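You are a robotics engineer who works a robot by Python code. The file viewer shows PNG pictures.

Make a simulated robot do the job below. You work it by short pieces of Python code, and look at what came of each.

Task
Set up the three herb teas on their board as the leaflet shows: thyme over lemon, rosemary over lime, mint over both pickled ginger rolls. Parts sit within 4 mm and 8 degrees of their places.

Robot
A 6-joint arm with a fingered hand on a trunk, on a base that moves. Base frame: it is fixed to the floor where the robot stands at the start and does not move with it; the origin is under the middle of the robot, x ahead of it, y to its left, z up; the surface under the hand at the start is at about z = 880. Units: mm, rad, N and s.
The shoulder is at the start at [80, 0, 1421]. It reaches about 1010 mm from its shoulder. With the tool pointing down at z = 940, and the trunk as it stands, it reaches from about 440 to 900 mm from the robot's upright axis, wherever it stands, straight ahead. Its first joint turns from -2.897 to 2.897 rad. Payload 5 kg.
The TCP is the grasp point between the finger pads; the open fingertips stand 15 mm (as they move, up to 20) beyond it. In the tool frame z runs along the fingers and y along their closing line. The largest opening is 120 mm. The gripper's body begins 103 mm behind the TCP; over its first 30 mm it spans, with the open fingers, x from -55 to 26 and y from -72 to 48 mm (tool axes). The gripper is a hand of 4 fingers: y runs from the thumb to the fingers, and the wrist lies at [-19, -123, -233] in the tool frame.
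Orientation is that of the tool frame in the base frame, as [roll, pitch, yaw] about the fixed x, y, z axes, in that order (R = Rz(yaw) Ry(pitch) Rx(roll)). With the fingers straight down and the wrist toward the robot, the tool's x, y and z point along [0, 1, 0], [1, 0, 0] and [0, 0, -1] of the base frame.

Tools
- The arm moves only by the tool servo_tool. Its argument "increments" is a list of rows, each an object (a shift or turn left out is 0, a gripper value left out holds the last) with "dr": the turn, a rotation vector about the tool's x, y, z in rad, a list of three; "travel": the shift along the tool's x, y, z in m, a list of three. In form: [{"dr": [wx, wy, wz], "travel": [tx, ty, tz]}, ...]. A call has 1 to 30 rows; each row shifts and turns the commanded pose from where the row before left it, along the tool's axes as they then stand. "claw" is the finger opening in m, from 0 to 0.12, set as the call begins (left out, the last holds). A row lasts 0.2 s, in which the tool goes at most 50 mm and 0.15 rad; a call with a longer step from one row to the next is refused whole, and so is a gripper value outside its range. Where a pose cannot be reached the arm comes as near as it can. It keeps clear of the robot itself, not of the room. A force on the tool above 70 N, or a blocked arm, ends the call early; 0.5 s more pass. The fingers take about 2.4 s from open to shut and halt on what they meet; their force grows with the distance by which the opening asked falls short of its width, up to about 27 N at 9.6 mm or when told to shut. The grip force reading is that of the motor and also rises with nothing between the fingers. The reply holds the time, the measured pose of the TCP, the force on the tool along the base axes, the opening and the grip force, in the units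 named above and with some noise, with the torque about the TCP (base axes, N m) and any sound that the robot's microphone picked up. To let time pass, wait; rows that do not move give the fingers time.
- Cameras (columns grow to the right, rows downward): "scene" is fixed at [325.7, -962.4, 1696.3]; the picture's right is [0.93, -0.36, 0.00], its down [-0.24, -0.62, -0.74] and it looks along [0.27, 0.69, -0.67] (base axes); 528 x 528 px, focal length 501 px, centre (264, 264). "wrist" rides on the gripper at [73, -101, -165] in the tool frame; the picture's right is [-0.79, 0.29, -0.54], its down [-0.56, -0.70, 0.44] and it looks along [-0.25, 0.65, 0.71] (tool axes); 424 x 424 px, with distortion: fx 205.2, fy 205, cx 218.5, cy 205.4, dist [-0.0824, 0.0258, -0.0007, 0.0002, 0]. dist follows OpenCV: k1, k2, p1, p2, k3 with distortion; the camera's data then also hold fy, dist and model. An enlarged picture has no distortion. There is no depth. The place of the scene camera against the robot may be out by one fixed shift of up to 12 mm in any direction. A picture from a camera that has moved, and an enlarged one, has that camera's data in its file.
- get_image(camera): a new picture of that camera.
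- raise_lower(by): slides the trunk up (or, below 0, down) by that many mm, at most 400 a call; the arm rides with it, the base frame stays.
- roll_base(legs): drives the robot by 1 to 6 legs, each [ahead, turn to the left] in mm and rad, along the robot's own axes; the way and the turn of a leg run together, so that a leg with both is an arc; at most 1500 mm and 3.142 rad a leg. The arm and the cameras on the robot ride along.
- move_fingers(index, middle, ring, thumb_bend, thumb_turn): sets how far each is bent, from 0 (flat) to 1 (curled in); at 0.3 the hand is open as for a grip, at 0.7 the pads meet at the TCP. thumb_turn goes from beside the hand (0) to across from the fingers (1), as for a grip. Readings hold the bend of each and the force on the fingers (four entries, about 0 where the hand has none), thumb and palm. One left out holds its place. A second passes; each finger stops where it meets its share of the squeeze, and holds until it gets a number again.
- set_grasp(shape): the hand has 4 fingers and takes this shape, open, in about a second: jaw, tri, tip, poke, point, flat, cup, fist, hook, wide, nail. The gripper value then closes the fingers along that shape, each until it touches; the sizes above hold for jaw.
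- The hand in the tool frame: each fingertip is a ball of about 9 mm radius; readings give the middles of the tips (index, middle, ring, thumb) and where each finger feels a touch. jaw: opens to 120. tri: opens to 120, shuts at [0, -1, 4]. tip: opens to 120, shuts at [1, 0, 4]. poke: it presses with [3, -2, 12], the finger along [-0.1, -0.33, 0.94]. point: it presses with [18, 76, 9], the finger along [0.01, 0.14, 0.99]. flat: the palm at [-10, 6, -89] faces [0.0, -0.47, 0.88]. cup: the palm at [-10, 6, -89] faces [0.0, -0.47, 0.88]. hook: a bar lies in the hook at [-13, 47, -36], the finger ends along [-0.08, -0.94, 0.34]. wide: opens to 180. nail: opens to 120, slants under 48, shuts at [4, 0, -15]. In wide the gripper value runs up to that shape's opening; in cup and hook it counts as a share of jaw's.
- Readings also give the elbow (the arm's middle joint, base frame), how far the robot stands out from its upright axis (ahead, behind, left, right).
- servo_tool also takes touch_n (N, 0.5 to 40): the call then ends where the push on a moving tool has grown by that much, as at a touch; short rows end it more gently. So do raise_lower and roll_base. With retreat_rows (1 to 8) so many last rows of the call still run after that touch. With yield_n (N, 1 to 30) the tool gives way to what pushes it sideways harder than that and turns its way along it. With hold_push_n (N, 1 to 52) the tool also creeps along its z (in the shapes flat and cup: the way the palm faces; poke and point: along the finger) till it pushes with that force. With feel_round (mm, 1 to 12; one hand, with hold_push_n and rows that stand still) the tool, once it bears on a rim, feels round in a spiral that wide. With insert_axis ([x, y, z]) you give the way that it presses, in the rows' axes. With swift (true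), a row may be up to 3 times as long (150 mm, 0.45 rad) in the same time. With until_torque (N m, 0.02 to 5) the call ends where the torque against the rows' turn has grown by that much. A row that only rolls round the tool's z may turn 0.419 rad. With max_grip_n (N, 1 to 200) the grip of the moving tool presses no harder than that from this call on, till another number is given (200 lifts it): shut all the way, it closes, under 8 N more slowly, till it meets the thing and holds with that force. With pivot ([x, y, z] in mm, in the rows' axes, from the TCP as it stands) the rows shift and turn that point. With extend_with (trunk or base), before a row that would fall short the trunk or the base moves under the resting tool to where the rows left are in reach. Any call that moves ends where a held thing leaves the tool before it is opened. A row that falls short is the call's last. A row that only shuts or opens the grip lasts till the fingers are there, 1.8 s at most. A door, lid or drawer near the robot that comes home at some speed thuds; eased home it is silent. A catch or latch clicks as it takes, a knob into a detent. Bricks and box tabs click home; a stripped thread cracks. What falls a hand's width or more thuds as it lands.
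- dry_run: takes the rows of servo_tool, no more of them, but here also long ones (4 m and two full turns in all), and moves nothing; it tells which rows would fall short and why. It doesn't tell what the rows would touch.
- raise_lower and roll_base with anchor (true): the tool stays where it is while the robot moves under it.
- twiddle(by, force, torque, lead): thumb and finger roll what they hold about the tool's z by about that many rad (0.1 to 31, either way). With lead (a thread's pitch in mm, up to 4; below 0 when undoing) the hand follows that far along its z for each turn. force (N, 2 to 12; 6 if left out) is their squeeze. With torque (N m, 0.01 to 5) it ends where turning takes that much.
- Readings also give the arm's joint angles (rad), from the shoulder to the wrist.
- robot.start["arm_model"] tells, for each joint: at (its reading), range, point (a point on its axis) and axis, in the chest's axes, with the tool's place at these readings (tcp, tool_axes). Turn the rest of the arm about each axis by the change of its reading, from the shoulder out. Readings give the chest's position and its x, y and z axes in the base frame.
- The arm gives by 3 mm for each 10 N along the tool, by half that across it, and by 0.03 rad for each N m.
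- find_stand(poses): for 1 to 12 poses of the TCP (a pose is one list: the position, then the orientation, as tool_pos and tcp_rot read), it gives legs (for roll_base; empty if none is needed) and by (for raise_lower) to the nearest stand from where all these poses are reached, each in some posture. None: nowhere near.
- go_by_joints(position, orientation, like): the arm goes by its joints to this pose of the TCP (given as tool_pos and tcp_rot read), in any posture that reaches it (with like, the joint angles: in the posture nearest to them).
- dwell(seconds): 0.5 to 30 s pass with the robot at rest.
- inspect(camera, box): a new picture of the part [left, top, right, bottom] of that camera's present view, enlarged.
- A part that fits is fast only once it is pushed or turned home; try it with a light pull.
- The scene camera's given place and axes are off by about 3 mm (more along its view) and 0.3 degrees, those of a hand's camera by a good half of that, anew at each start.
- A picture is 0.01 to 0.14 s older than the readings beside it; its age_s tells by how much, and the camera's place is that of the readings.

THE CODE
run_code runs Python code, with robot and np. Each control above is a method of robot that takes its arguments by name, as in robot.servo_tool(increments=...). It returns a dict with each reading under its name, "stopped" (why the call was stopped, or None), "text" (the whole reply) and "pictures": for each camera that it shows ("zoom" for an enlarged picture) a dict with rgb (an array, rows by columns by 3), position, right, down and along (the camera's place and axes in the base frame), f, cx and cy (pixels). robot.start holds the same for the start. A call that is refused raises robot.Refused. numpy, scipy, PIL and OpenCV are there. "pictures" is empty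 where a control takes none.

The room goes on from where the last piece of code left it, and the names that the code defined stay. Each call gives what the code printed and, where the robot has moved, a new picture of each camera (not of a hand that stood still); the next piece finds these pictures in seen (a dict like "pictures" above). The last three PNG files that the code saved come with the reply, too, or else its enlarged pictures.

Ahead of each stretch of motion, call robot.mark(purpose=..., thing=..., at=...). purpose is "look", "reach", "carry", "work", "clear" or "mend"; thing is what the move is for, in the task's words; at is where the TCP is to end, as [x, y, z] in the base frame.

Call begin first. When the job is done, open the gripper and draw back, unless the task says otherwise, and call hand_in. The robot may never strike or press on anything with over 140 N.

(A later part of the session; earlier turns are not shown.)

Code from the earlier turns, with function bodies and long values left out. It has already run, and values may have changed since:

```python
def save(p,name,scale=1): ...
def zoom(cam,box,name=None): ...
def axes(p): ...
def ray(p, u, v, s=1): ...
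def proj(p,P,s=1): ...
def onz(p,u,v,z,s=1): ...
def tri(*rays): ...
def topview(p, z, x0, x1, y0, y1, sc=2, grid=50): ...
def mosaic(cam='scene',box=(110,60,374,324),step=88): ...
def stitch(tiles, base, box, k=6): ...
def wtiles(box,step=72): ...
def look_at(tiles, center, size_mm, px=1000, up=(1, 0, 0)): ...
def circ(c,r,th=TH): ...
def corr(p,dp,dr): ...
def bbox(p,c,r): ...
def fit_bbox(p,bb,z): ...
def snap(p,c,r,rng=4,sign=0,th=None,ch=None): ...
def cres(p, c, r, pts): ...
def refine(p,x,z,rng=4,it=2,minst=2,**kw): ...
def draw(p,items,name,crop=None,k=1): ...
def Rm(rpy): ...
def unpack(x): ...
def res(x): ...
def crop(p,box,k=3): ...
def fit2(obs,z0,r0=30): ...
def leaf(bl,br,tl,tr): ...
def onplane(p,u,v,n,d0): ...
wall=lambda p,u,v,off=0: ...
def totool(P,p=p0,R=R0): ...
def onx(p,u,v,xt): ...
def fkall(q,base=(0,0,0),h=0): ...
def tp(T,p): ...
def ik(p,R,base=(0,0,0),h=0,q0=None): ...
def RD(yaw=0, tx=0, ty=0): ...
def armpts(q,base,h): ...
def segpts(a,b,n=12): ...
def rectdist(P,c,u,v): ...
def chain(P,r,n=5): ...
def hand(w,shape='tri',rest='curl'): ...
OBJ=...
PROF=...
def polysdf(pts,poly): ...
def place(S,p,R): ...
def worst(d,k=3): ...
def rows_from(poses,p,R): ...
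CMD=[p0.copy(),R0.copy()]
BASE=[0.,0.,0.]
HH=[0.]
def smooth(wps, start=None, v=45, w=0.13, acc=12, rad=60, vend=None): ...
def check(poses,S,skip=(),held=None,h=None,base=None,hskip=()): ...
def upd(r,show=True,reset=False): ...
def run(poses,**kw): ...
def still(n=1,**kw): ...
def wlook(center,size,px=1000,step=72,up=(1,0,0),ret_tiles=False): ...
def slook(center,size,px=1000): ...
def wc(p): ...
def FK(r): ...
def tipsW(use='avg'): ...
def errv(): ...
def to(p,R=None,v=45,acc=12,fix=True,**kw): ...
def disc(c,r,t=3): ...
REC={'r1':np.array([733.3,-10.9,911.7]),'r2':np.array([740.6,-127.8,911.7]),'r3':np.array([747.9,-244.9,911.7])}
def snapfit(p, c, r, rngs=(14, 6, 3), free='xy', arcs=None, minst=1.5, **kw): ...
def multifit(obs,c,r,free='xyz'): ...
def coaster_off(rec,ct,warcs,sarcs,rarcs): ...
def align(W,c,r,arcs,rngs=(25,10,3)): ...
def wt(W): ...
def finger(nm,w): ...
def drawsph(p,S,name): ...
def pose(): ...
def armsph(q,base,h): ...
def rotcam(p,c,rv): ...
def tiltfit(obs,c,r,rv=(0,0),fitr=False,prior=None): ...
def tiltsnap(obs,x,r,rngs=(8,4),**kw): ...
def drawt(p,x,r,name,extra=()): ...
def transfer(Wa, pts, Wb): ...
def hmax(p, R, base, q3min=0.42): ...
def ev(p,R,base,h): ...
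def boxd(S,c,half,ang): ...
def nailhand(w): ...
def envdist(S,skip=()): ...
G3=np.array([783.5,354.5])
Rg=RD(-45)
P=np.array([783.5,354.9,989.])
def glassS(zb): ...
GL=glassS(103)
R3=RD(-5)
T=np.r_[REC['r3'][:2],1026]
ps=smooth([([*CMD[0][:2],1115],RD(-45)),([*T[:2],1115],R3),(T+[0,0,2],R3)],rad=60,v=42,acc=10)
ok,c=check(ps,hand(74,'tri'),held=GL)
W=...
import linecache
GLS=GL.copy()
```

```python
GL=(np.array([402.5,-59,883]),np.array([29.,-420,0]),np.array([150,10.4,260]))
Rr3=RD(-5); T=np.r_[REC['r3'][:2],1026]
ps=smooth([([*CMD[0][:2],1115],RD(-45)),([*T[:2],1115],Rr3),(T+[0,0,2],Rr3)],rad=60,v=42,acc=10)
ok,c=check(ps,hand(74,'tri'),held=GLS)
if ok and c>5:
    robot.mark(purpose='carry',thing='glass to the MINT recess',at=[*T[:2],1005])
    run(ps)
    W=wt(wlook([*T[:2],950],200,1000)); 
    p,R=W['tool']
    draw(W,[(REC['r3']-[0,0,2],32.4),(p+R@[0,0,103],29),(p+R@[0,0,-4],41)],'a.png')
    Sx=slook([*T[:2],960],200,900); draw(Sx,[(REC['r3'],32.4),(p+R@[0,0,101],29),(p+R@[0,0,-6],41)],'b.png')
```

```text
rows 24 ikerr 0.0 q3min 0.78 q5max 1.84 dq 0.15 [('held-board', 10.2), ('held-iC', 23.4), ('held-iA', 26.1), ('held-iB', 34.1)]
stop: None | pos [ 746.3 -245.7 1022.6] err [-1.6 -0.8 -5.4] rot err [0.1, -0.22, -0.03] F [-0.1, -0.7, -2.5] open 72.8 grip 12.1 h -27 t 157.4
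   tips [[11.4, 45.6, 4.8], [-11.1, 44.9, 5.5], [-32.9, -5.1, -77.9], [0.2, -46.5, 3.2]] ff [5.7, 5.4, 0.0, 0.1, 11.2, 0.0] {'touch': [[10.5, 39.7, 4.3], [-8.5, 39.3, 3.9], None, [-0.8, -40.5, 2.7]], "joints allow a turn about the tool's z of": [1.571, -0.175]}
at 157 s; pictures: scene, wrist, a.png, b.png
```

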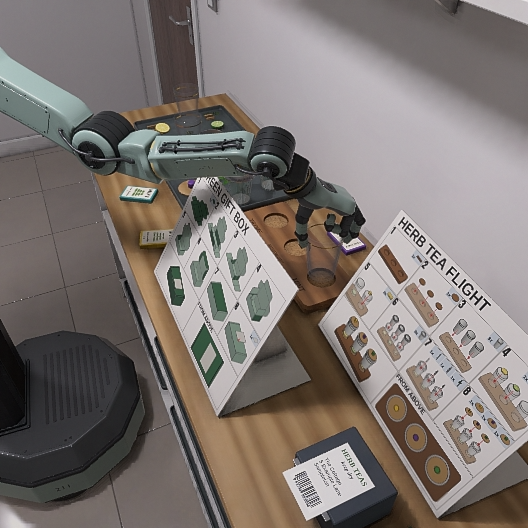

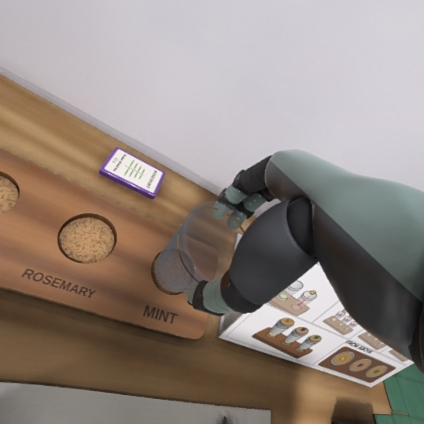

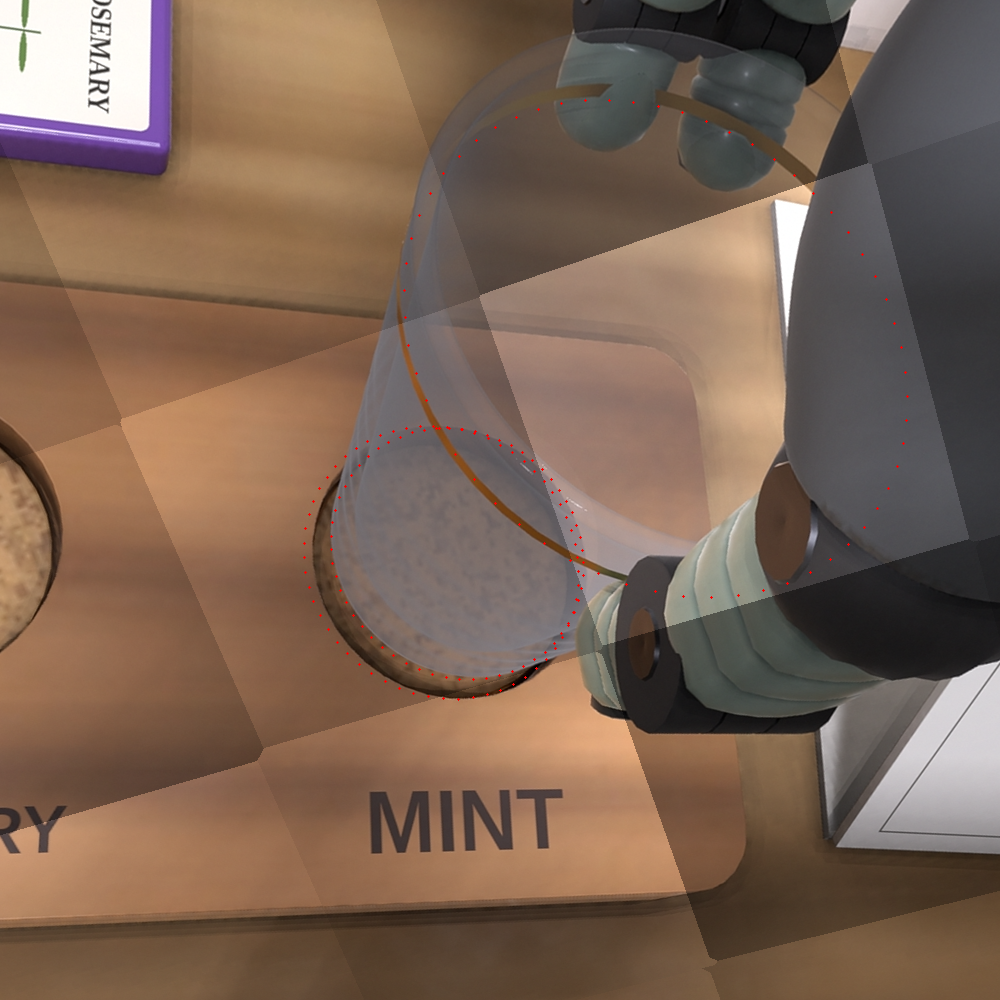

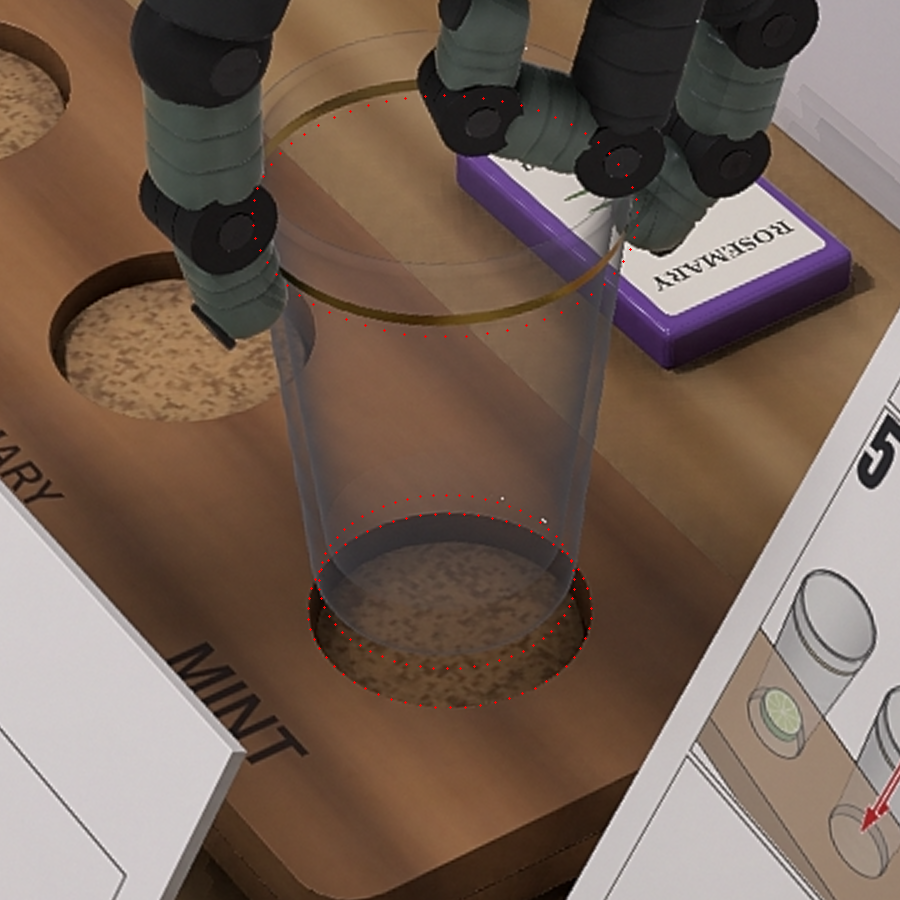

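```python
def descend(dxy,fast,slow,step=1.5,touch=2.5,**kw):
    p=CMD[0].copy(); R=CMD[1].copy(); d=np.r_[dxy,0.]
    n=max(1,int(np.ceil(fast/5))); ps=[(p+d*min(1,(i+1)/2)-[0,0,fast*(i+1)/n],R) for i in range(n)] if fast>0 else []
    m=int(np.ceil(slow/step)); ps+=[(p+d-[0,0,fast+step*(i+1)],R) for i in range(m)]
    return run(ps,touch_n=touch,**kw)
r=descend([1.6,0.2],16,12)
print(r['text'][:300])
```

```text
stop: stopped in row 8: the force on the tool changed by as much as was asked; the commanded pose now lies on the row's line, as far along as the tool got | pos [ 748.6 -244.5 1003.3] err [0. 0. 0.] rot err [0.0, 0.0, 0.0] F [0.3, -0.1, -1.1] open 72.8 grip 12.6 h -27 t 159.6
   tips [[11.4, 45.6, 4.8], [-11.1, 44.9, 5.5], [-32.9, -5.1, -77.9], [0.3, -46.7, 4.8]] ff [5.8, 5.9, 0.0, 0.0, 11.4, 0.0] {'touch': [[10.1, 39.7, 3.2], [-8.8, 39.0, 3.8], None, [-0.3, -40.5, 3.1]], "joints allow a turn about the tool's z of": [1.571, -0.175], 'stopped in row 8': "the force on the tool changed by as much as was asked; the commanded pose now lies on the row's line, as far along as the tool got"}
time_s: 159.6
tool_pos: [748.6, -244.5, 1003.3]
tcp_rot: [3.138, -0.002, 1.483]
contact_force: [0.3, -0.1, -1.1]
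torque: [-0.04, 0.02, 0.01]
opening: 72.8
gripper_force: 12.6
shape: tri
bend: [0.45, 0.46, 1.0, 0.46, 0.99]
finger forces: [5.8, 5.9, 0.0, 0.0, 11.4, 0.0]
fingertips: [[11.4, 45.6, 4.8],
at 160 s; pictures: scene, wrist
```

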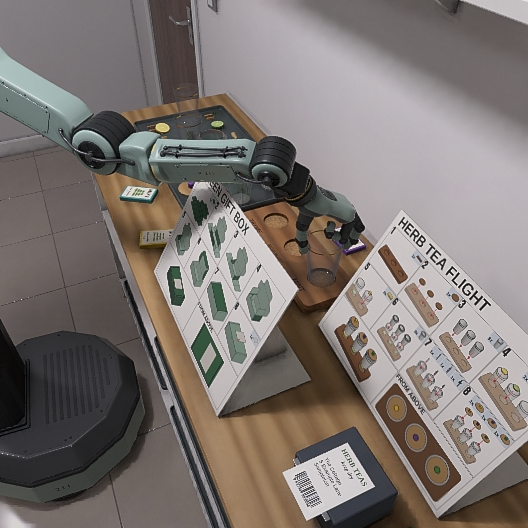

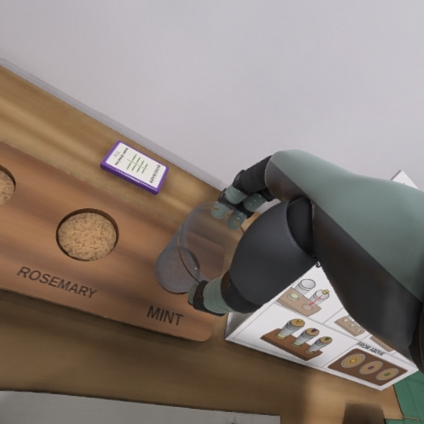

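```python
Sx=slook([*T[:2],960],200,900); c3=REC['r3']
draw(Sx,[(c3,32.4),(c3+[0,0,-8+107],41),(c3+[0,0,-8+121.5],42)],'b.png')
```

```text
at 160 s; pictures: b.png
```

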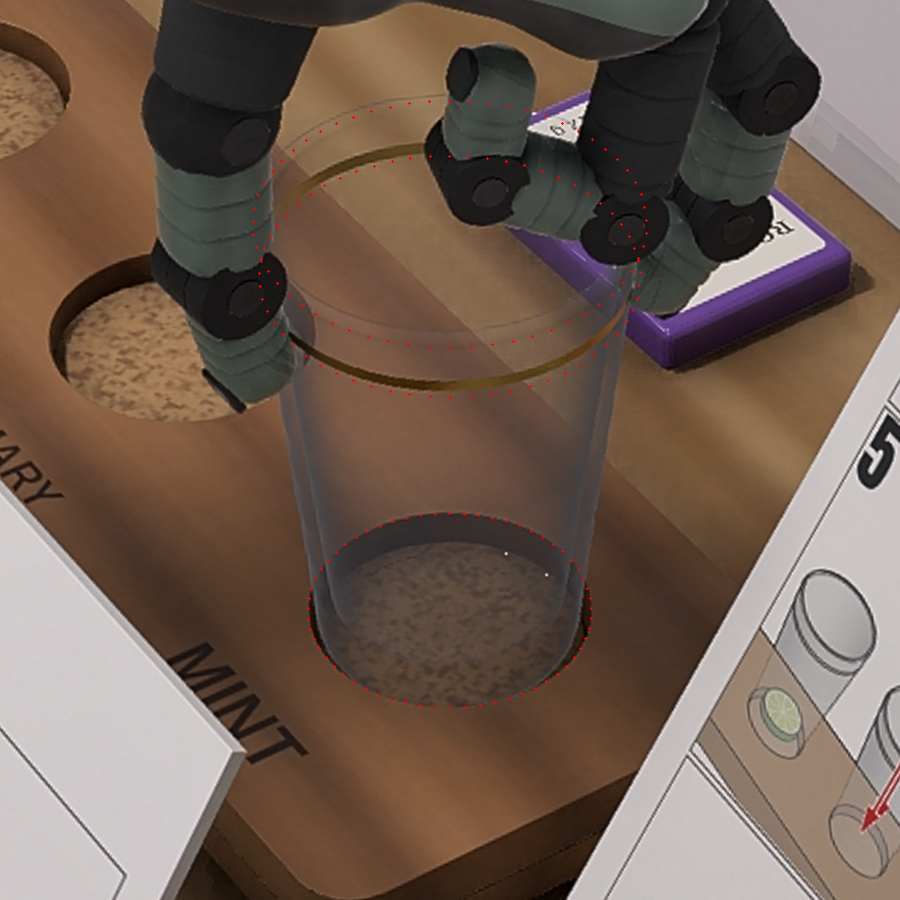

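```python
print(PROF)
OBJ['G3']=['g',748.2,-244.5,904.5]
for h in [HH[0],0,30,60]:
  for rn in ['r2','r1']:
    s=''
    for yaw in [-90,-75,-60,-45,-30,-15,0,15,30]:
        R=RD(yaw); p=np.r_[REC[rn][:2],1003]
        OBJ['G2']=['g',*REC['r2'][:2],904.5]
        d=envdist(place(hand(96,'tri'),p,R),('G2',) if rn=='r2' else ())
        s+='%d:%s/%d  '%(yaw,ev(p,R,BASE,h),min(d.values()))
    print('h',round(h),rn,s)
del OBJ['G2']
```

```text
{'g': [(0, 0), (29, 0), (42, 121.5), (0, 121.5)], 'go': [(0, 0), (29, 0), (42, 121.5), (39, 121.5), (26, 8), (0, 8)], 'i': [(0, 0), (27, 0), (37, 84), (45, 84), (45, 87), (37, 87), (37, 96.5), (0, 96.5)], 'io': [(0, 0), (27, 0), (37, 84), (45, 84), (45, 87), (37, 87), (37, 96.5), (34, 96.5), (25, 3), (0, 3)], 'l': [(0, 0), (38.6, 0), (38.6, 7.5), (11, 7.5), (11, 26), (0, 26)]}
h -27 r2 -90:1.01/-1.65/54/0  -75:1.17/-1.57/40/-4  -60:1.28/-1.50/24/1  -45:1.34/-1.44/7/14  -30:1.34/-1.41/0/21  -15:1.30/-1.41/2/25  0:1.21/-1.43/6/32  15:1.06/-1.48/11/36  30:0.85/-1.52/17/32  
h -27 r1 -90:1.21/-1.82/81/0  -75:1.36/-1.73/111/-3  -60:1.47/-1.65/111/1  -45:1.54/-1.58/91/14  -30:1.57/-1.53/67/22  -15:1.56/-1.51/43/25  0:1.50/-1.53/22/32  15:1.41/-1.57/6/36  30:1.28/-1.63/-3/37  
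h 0 r2 -90:0.96/-1.60/59/0  -75:1.13/-1.52/44/-4  -60:1.24/-1.44/29/1  -45:1.30/-1.38/14/14  -30:1.31/-1.35/6/21  -15:1.26/-1.35/9/25  0:1.17/-1.38/13/32  15:1.02/-1.42/18/36  30:0.79/-1.46/26/32  
h 0 r1 -90:1.17/-1.77/81/0  -75:1.32/-1.68/111/-3  -60:1.43/-1.59/113/1  -45:1.51/-1.52/93/14  -30:1.54/-1.47/70/22  -15:1.53/-1.45/47/25  0:1.47/-1.47/27/32  15:1.37/-1.51/11/36  30:1.24/-1.58/4/37  
h 30 r2 -90:0.90/-1.53/65/0  -75:1.08/-1.45/50/-4  -60:1.19/-1.37/35/1  -45:1.25/-1.31/21/14  -30:1.26/-1.28/14/21  -15:1.21/-1.28/17/25  0:1.11/-1.31/21/32  15:0.96/-1.35/26/36  30:0.71/-1.39/32/32  
h 30 r1 -90:1.12/-1.72/81/0  -75:1.27/-1.62/111/-3  -60:1.39/-1.53/116/1  -45:1.46/-1.45/96/14  -30:1.49/-1.40/73/22  -15:1.48/-1.38/51/25  0:1.42/-1.40/32/32  15:1.33/-1.45/18/36  30:1.19/-1.51/13/37  
h 60 r2 -90:0.82/-1.46/74/0  -75:1.01/-1.39/57/-4  -60:1.13/-1.30/41/1  -45:1.19/-1.24/28/14  -30:1.20/-1.20/22/21  -15:1.15/-1.20/25/25  0:1.05/-1.24/29/32  15:0.88/-1.28/35/36  30:0.59/-1.31/32/32  
h 60 r1 -90:1.05/-1.66/81/0  -75:1.22/-1.56/111/-3  -60:1.33/-1.46/116/1  -45:1.41/-1.38/97/14  -30:1.44/-1.32/77/22  -15:1.43/-1.30/55/25  0:1.37/-1.33/37/32  15:1.27/-1.38/25/36  30:1.13/-1.45/21/37
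at 160 s; pictures: none, as the robot has not moved
```

```python
for yaw in [-15,0,15,30]: print(yaw,ev([677.4,649.6,988],RD(yaw),BASE,43),ev([629.3,441.8,988],RD(yaw),BASE,43),ev([629.3,441.8,1115],RD(yaw),BASE,43))
robot.mark(purpose='clear',thing='glass in the MINT recess',at=[748,-244.5,1073])
still(1,claw=0.104)
off=errv()
upd(robot.raise_lower(by=70),reset=True)
G2=np.array([629.3,441.8]); Rg=RD(10)
ps=smooth([([735,-150,1085],RD(0)),([*G2,1080],Rg),([*G2,1045],Rg)],rad=60)
ok,c=check(ps,hand(104,'tri'))
if ok and c>10:
    robot.mark(purpose='reach',thing='second glass',at=[*G2,989])
    run(ps)
    W=wt(wlook([*G2,960],220,1000)); 
    draw(W,[([*G2,1009],42),([*G2,994.5],41),([*G2,888],29)],'a.png')
    Sx=slook([*T[:2],960],200,900); c3=REC['r3']
    draw(Sx,[(c3,32.4),(c3+[0,0,-8+107],41),(c3+[0,0,-8+121.5],42)],'b.png')
```

```text
-15 0.91/-1.38/163 1.70/-1.57/224 1.87/-1.86/224
0 1.06/-1.30/164 1.76/-1.49/226 1.92/-1.81/226
15 1.13/-1.23/157 1.77/-1.44/219 1.94/-1.77/219
30 1.15/-1.19/149 1.75/-1.44/211 1.92/-1.76/211
stop: None | pos [ 748.9 -245.2 1004.9] err [ 0.3 -0.7  1.6] rot err [0.0, 0.0, 0.0] F [-0.8, 0.6, -0.2] open 105.1 grip 0.0 h -27 t 161.1
   tips [[11.7, 60.6, 4.2], [-11.4, 61.8, 4.8], [-32.5, -8.3, -66.1], [0.2, -62.7, 2.6]] ff [0.0, 0.0, 0.0, 0.0, 0.0, 0.1] {'mean force': [-0.1, -0.35, -0.33], "joints allow a turn about the tool's z of": [1.571, -0.175]}
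stop: None | pos [ 749.2 -245.5 1073.6] err [0. 0. 0.] rot err [0.0, 0.0, 0.0] F [0.4, -0.5, 0.8] open 105.2 grip 0.1 h 44 t 162.4
   tips [[11.7, 60.6, 4.2], [-11.4, 61.8, 4.8], [-32.5, -8.3, -66.1], [0.2, -62.7, 2.6]] ff [0.0, 0.1, 0.0, 0.1, 0.1, 0.0] {}
rows 20 ikerr 0.0 q3min 0.78 q5max 1.70 dq 0.17 [('g2', 26.8), ('G3', 38.6), ('iA', 70.2), ('arm-gift', 71.0)]
stop: None | pos [ 627.8  442.1 1047.9] err [-1.5  0.3  2.9] rot err [0.11, 0.05, -0.13] F [0.2, -0.1, 0.1] open 105.2 grip 0.1 h 44 t 167.0
   tips [[11.7, 60.6, 4.2], [-11.4, 61.8, 4.8], [-32.5, -8.3, -66.1], [0.0, -62.9, 3.8]] ff [0.1, 0.1, 0.1, 0.1, 0.1, 0.1] {"joints allow a turn about the tool's z of": [1.047, -1.745]}
at 167 s; pictures: scene, wrist, a.png, b.png
```

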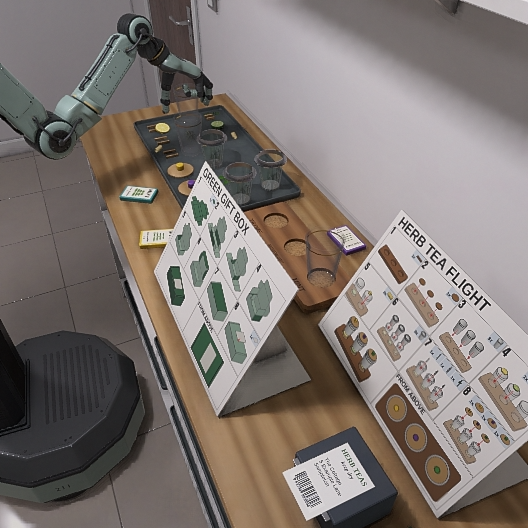

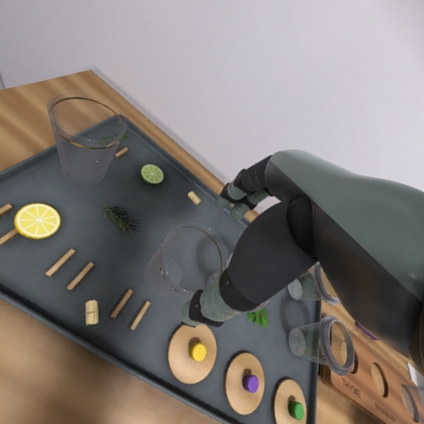

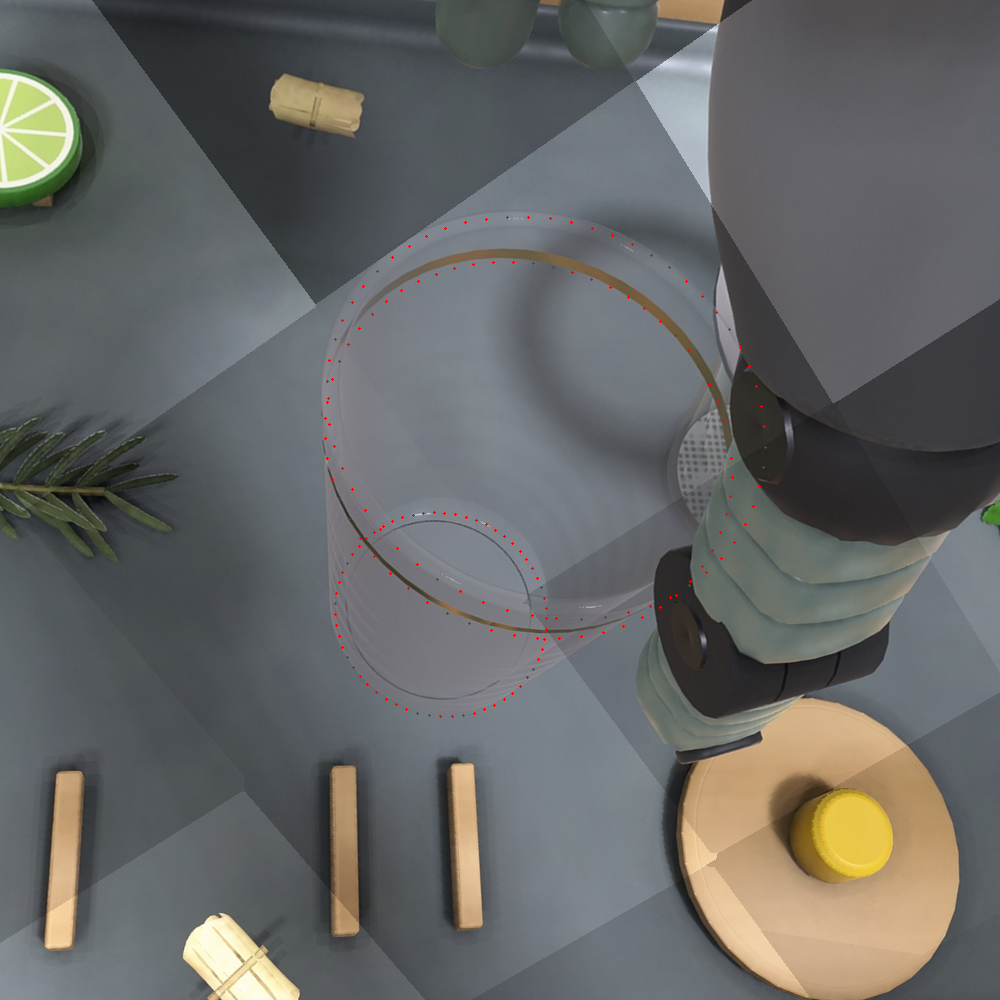

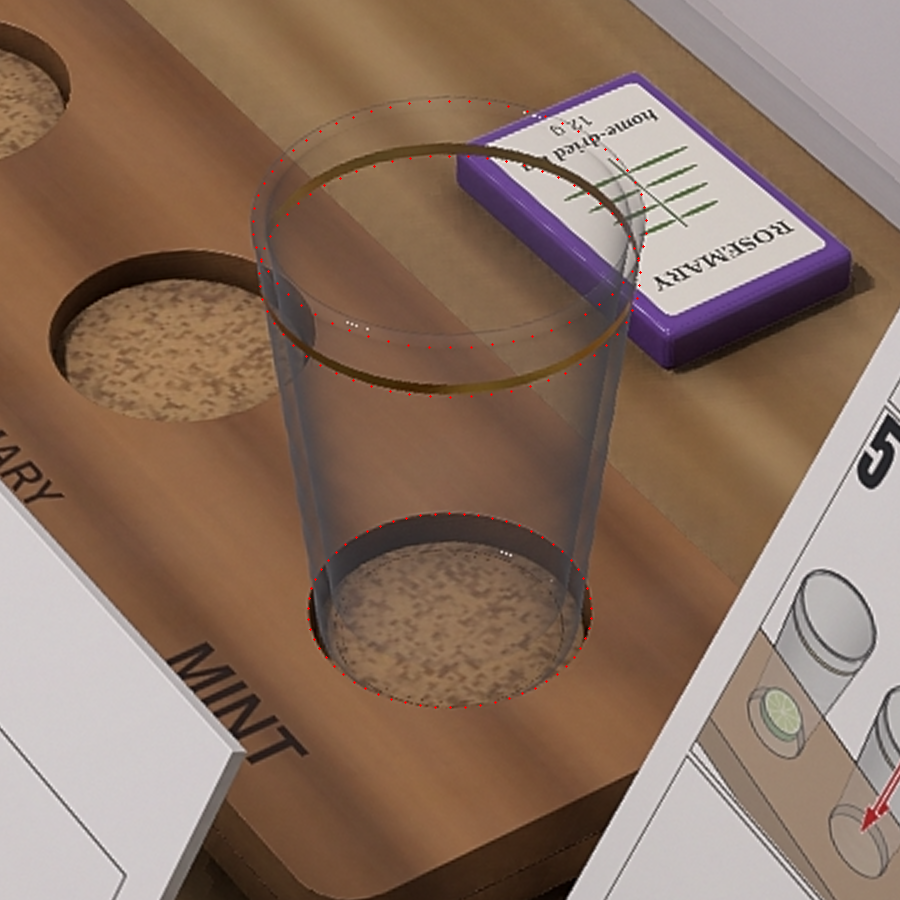

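```python
V={}
for nm,c,s in [('lemon',[576.5,617.2,900],110),('lime',[755.6,571.5,900],100),('gin1',[534,488,893],90),('gin2',[787,487,893],80),('rose',[654,555,890],130),('mint',[682,246,890],130),('lids',[575,235,900],320)]:
    V[nm]=[wt(wlook(c,s,800))]
P=np.array([629.6,441.8,989.])
ps=smooth([(P-errv()*[1,1,0.5],Rg)],v=30)
print(check(ps,hand(104,'tri'),skip=('g2',)))
run(ps)
r=still(1,claw=0.06,max_grip_n=12)
W=wt(wlook([*G2,960],220,1000)); 
draw(W,[([*G2,1009],42),([*G2,995.5],41),([*G2,888],29)],'a.png')
```

```text
rows 5 ikerr 0.0 q3min 1.76 q5max 1.58 dq 0.05 [('iA', 38.7), ('ly', 94.1), ('g1', 134.7), ('lp', 171.6)]
(np.True_, np.float64(38.6906670465833))
stop: None | pos [629.8 443.3 990.7] err [-1.3  1.8  3.2] rot err [0.1, 0.11, -0.13] F [-0.8, -0.2, -0.6] open 105.2 grip 0.1 h 44 t 168.3
   tips [[11.7, 60.6, 4.2], [-11.4, 61.8, 4.8], [-32.5, -8.3, -66.1], [0.0, -62.9, 3.8]] ff [0.0, 0.0, 0.1, 0.0, 0.0, 0.1] {"joints allow a turn about the tool's z of": [1.396, -2.618]}
stop: None | pos [629.6 443.3 990.7] err [-1.5  1.8  3.2] rot err [0.1, 0.11, -0.08] F [-0.2, 0.2, 0.1] open 74.2 grip 12.1 h 44 t 169.8
   tips [[10.5, 46.0, 4.6], [-11.9, 45.3, 5.0], [-33.0, -8.1, -69.8], [0.3, -47.1, 4.1]] ff [5.2, 5.3, 0.0, 0.1, 10.9, 0.0] {'mean force': [-0.09, -0.04, 0.09], 'touch': [[9.6, 41.1, 3.4], [-10.3, 39.2, 3.7], None, [0.1, -40.0, 2.4]], "joints allow a turn about the tool's z of": [1.396, -2.618]}
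at 170 s; pictures: scene, wrist, a.png
```

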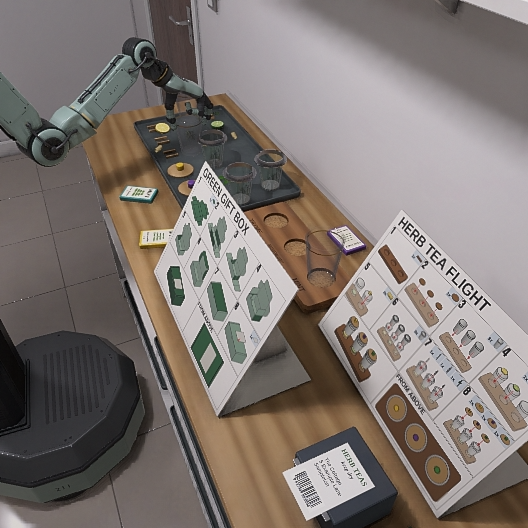

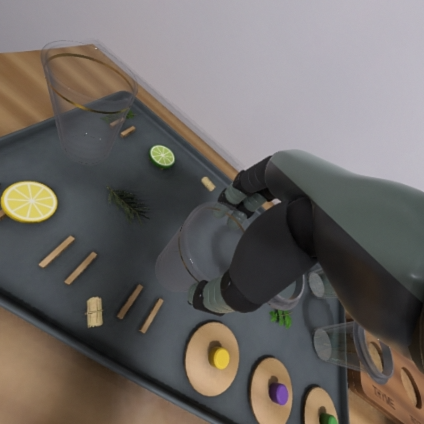

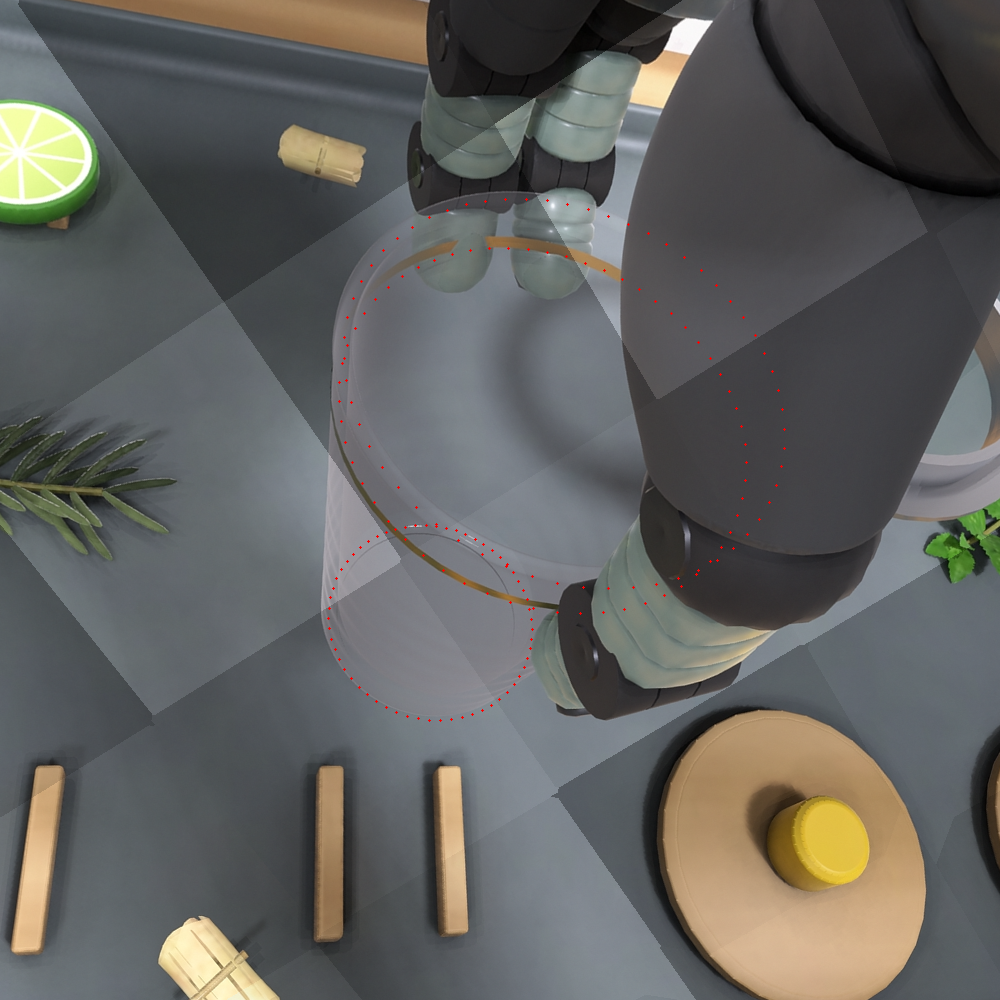

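```python
for nm,c,s in [('lemon',[576.5,617.2,900],110),('lime',[755.6,571.5,900],100),('gin1',[534,488,893],90),('gin2',[787,487,893],80),('rose',[654,555,890],130),('mint',[682,246,890],130)]:
    V[nm].append(wt(wlook(c,s,800)))
del OBJ['g2']
Rr2=RD(5); T=np.r_[REC['r2'][:2],1024]
ps=smooth([([*CMD[0][:2],1118],Rg),([*T[:2],1118],Rr2),(T+[0,0,2],Rr2)],rad=55,v=42,acc=10)
ok,c=check(ps,hand(74,'tri'),held=GLS)
if ok and c>5:
    robot.mark(purpose='carry',thing='glass to the ROSEMARY recess',at=[*T[:2],1005])
    run(ps)
    W=wt(wlook([*T[:2],950],200,1000)); 
    p,R=W['tool']
    draw(W,[(REC['r2'],32.4),(p+R@[0,0,103],29),(p+R@[0,0,-4],41)],'a.png')
    Sx=slook([*T[:2],960],200,900); draw(Sx,[(REC['r2'],32.4),(p+R@[0,0,101],29),(p+R@[0,0,-6],41)],'b.png')
```

```text
rows 24 ikerr 0.0 q3min 1.09 q5max 1.79 dq 0.12 [('held-board', 8.2), ('held-iA', 20.9), ('held-iB', 26.4), ('held-G3', 35.1)]
stop: None | pos [ 741.6 -127.9 1027.2] err [ 1.  -0.1  1.2] rot err [-0.12, 0.08, -0.0] F [0.0, 0.7, -2.7] open 74.1 grip 11.9 h 44 t 175.0
   tips [[12.2, 46.4, 4.6], [-11.9, 45.3, 5.0], [-32.6, -4.8, -78.5], [0.3, -47.1, 4.1]] ff [5.5, 5.3, 0.0, 0.0, 10.8, 0.0] {'touch': [[9.7, 38.6, 5.0], [-9.2, 39.0, 3.8], None, [-0.1, -39.3, 2.8]], "joints allow a turn about the tool's z of": [1.92, -0.524]}
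at 175 s; pictures: scene, wrist, a.png, b.png
```

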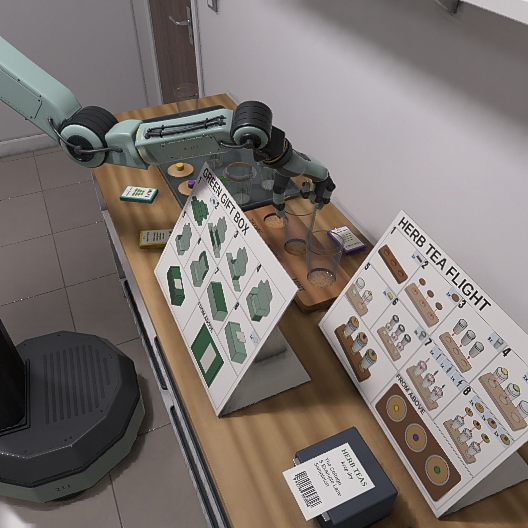

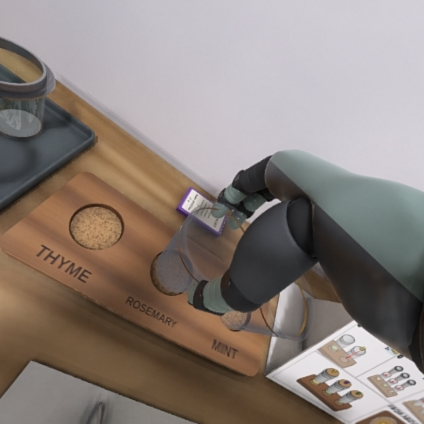

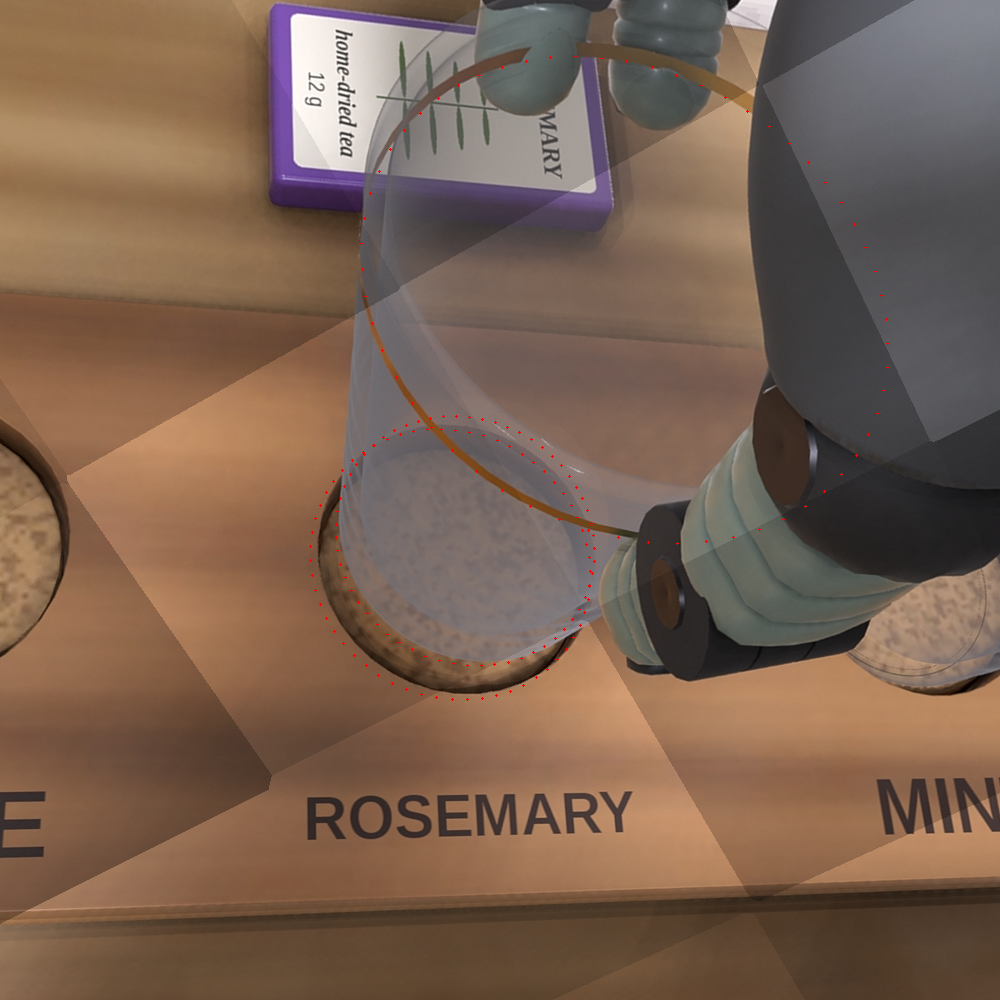

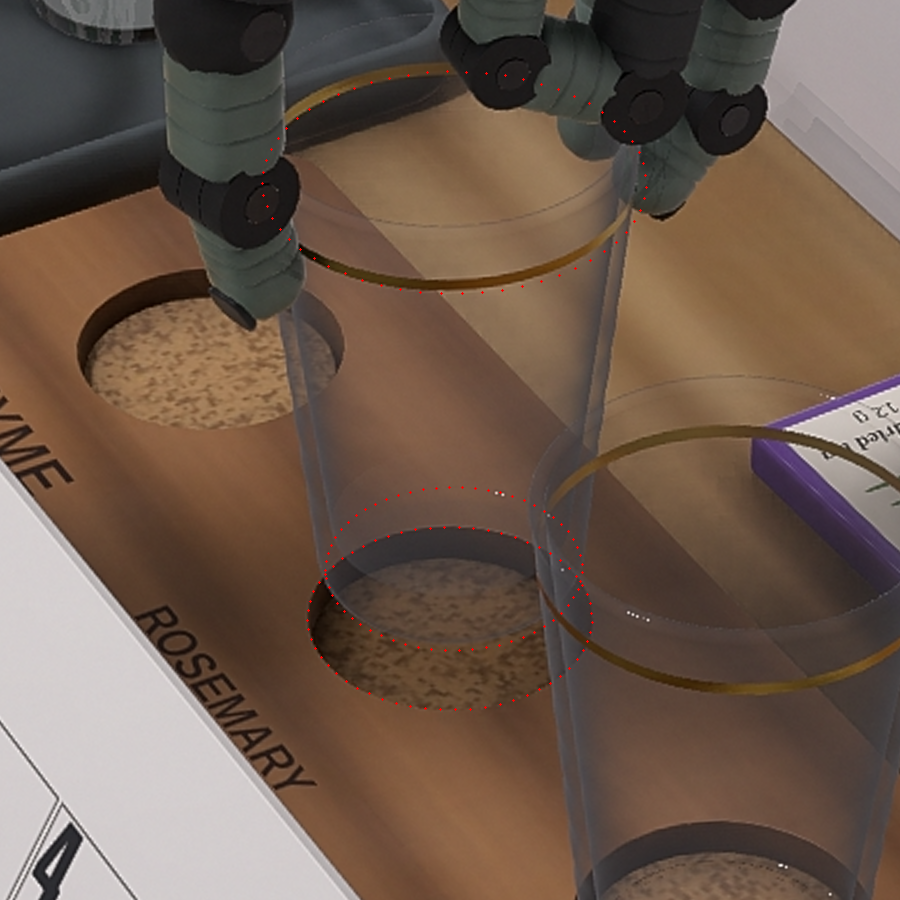

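```python
r=descend([-0.6,0.0],19,12)
Sx=slook([*T[:2],960],200,900); c3=REC['r2']
draw(Sx,[(c3,32.4),(c3+[0,0,-8+109],41),(c3+[0,0,-8+122],42)],'b.png')
```

```text
stop: stopped in row 9: the force on the tool changed by as much as was asked; the commanded pose now lies on the row's line, as far along as the tool got | pos [ 739.2 -127.6 1005.3] err [0. 0. 0.] rot err [0.0, 0.0, 0.0] F [0.7, 0.2, -2.2] open 74.1 grip 12.0 h 44 t 177.2
   tips [[12.2, 46.4, 4.6], [-11.9, 45.3, 5.0], [-32.6, -4.8, -78.5], [0.3, -47.1, 4.1]] ff [5.5, 5.4, 0.0, 0.0, 10.7, 0.0] {'touch': [[9.7, 39.3, 5.0], [-9.6, 39.1, 3.6], None, [0.1, -39.0, 2.3]], "joints allow a turn about the tool's z of": [1.92, -0.524], 'stopped in row 9': "the force on the tool changed by as much as was asked; the commanded pose now lies on the row's line, as far along as the tool got"}
at 177 s; pictures: scene, wrist, b.png
```

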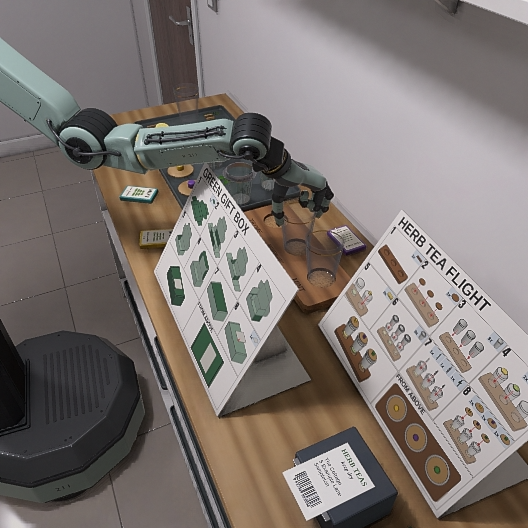

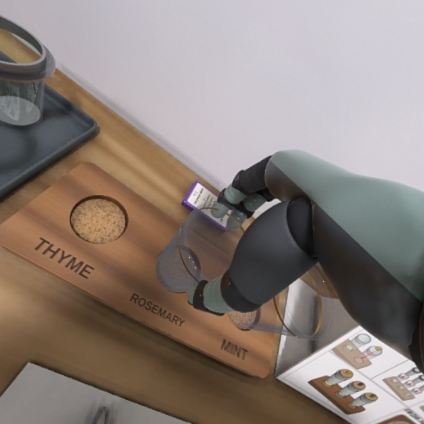

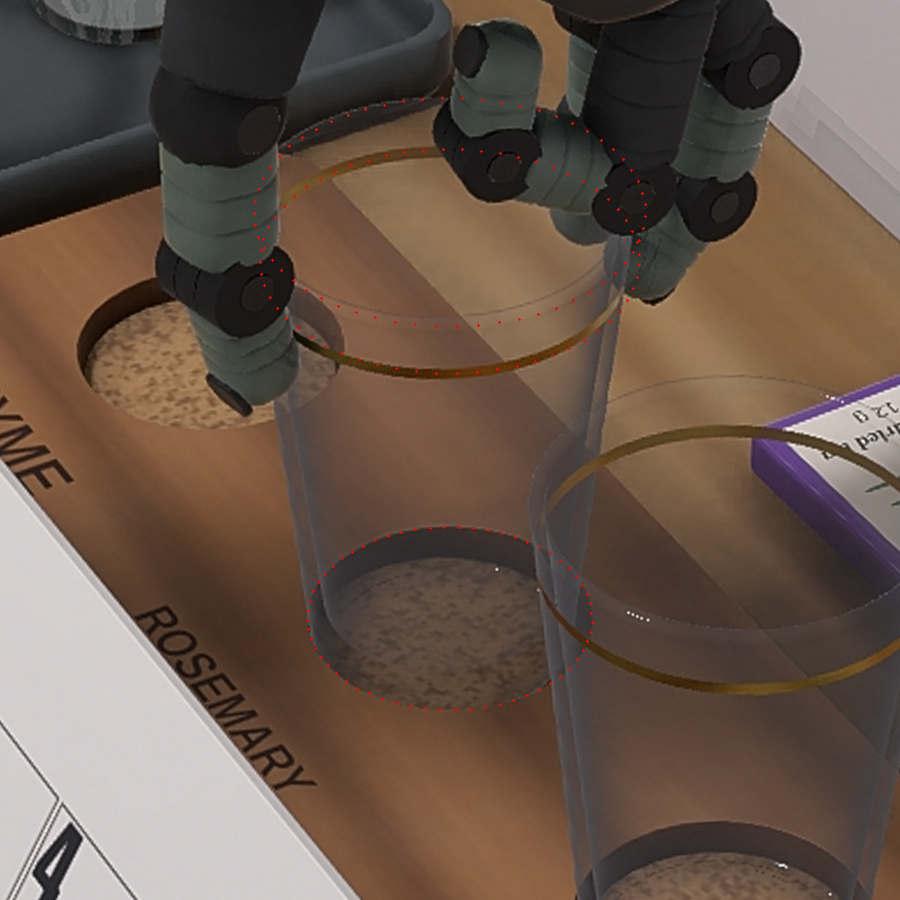

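```python
p=CMD[0].copy(); R=CMD[1].copy()
run([(p+[1.3,-0.3,0],R),(p+[1.3,-0.3,-0.8],R)])
robot.mark(purpose='clear',thing='glass in the ROSEMARY recess',at=[740.6,-127.8,1085])
still(1,claw=0.104)
OBJ['G2']=['g',*REC['r2'][:2],904.5]
G1=np.array([677.4,649.6]); Rg=RD(5)
ps=smooth([([*CMD[0][:2],1090],R),([*G1,1080],Rg),([*G1,1045],Rg)],rad=45)
ok,c=check(ps[2:],hand(104,'tri'))
if ok and c>5:
    robot.mark(purpose='reach',thing='third glass',at=[*G1,989])
    run(ps)
    W=wt(wlook([*G1,960],220,1000)); 
    draw(W,[([*G1,1009],42),([*G1,995.5],41),([*G1,888],29)],'a.png')
    Sx=slook([*T[:2],960],200,900); c3=REC['r2']
    draw(Sx,[(c3,32.4),(c3+[0,0,-8+109],41),(c3+[0,0,-8+122],42)],'b.png')
```

```text
stop: None | pos [ 740.  -128.3 1003.9] err [-0.5 -0.4 -0.6] rot err [0.0, 0.0, 0.0] F [-1.1, -0.2, 0.3] open 74.1 grip 11.2 h 45 t 177.9
   tips [[12.2, 46.4, 4.6], [-11.9, 45.3, 5.0], [-32.6, -4.8, -78.5], [0.3, -47.1, 4.1]] ff [5.4, 5.2, 0.0, 0.0, 10.7, 0.0] {'touch': [[10.0, 39.0, 5.1], [-9.7, 39.1, 4.3], None, [-0.1, -39.5, 3.1]], "joints allow a turn about the tool's z of": [1.92, -0.524]}
stop: None | pos [ 739.9 -128.8 1003.6] err [-0.6 -0.9 -0.9] rot err [0.0, 0.0, 0.0] F [-0.7, -0.5, 0.8] open 105.3 grip 0.1 h 44 t 179.4
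   tips [[10.8, 59.9, 4.3], [-11.2, 61.2, 4.6], [-33.0, -7.9, -65.6], [0.3, -62.2, 4.1]] ff [0.0, 0.1, 0.1, 0.0, 0.1, 0.0] {'mean force': [0.17, 0.25, 0.48], "joints allow a turn about the tool's z of": [1.92, -0.524]}
rows 22 ikerr 0.0 q3min 1.16 q5max 1.64 dq 0.14 [('g1', 26.8), ('G2', 30.7), ('arm-gift', 64.4), ('G3', 79.6)]
stop: None | pos [ 675.5  648.1 1048.7] err [-1.9 -1.5  3.7] rot err [0.28, 0.06, 0.17] F [-0.5, -0.9, -0.2] open 105.3 grip 0.1 h 45 t 185.2
   tips [[10.8, 59.9, 4.3], [-12.1, 60.8, 4.9], [-33.0, -7.9, -65.6], [0.3, -62.2, 4.1]] ff [0.0, 0.0, 0.1, 0.1, 0.0, 0.1] {"joints allow a turn about the tool's z of": [0.873, -1.745]}
at 185 s; pictures: scene, wrist, a.png, b.png
```

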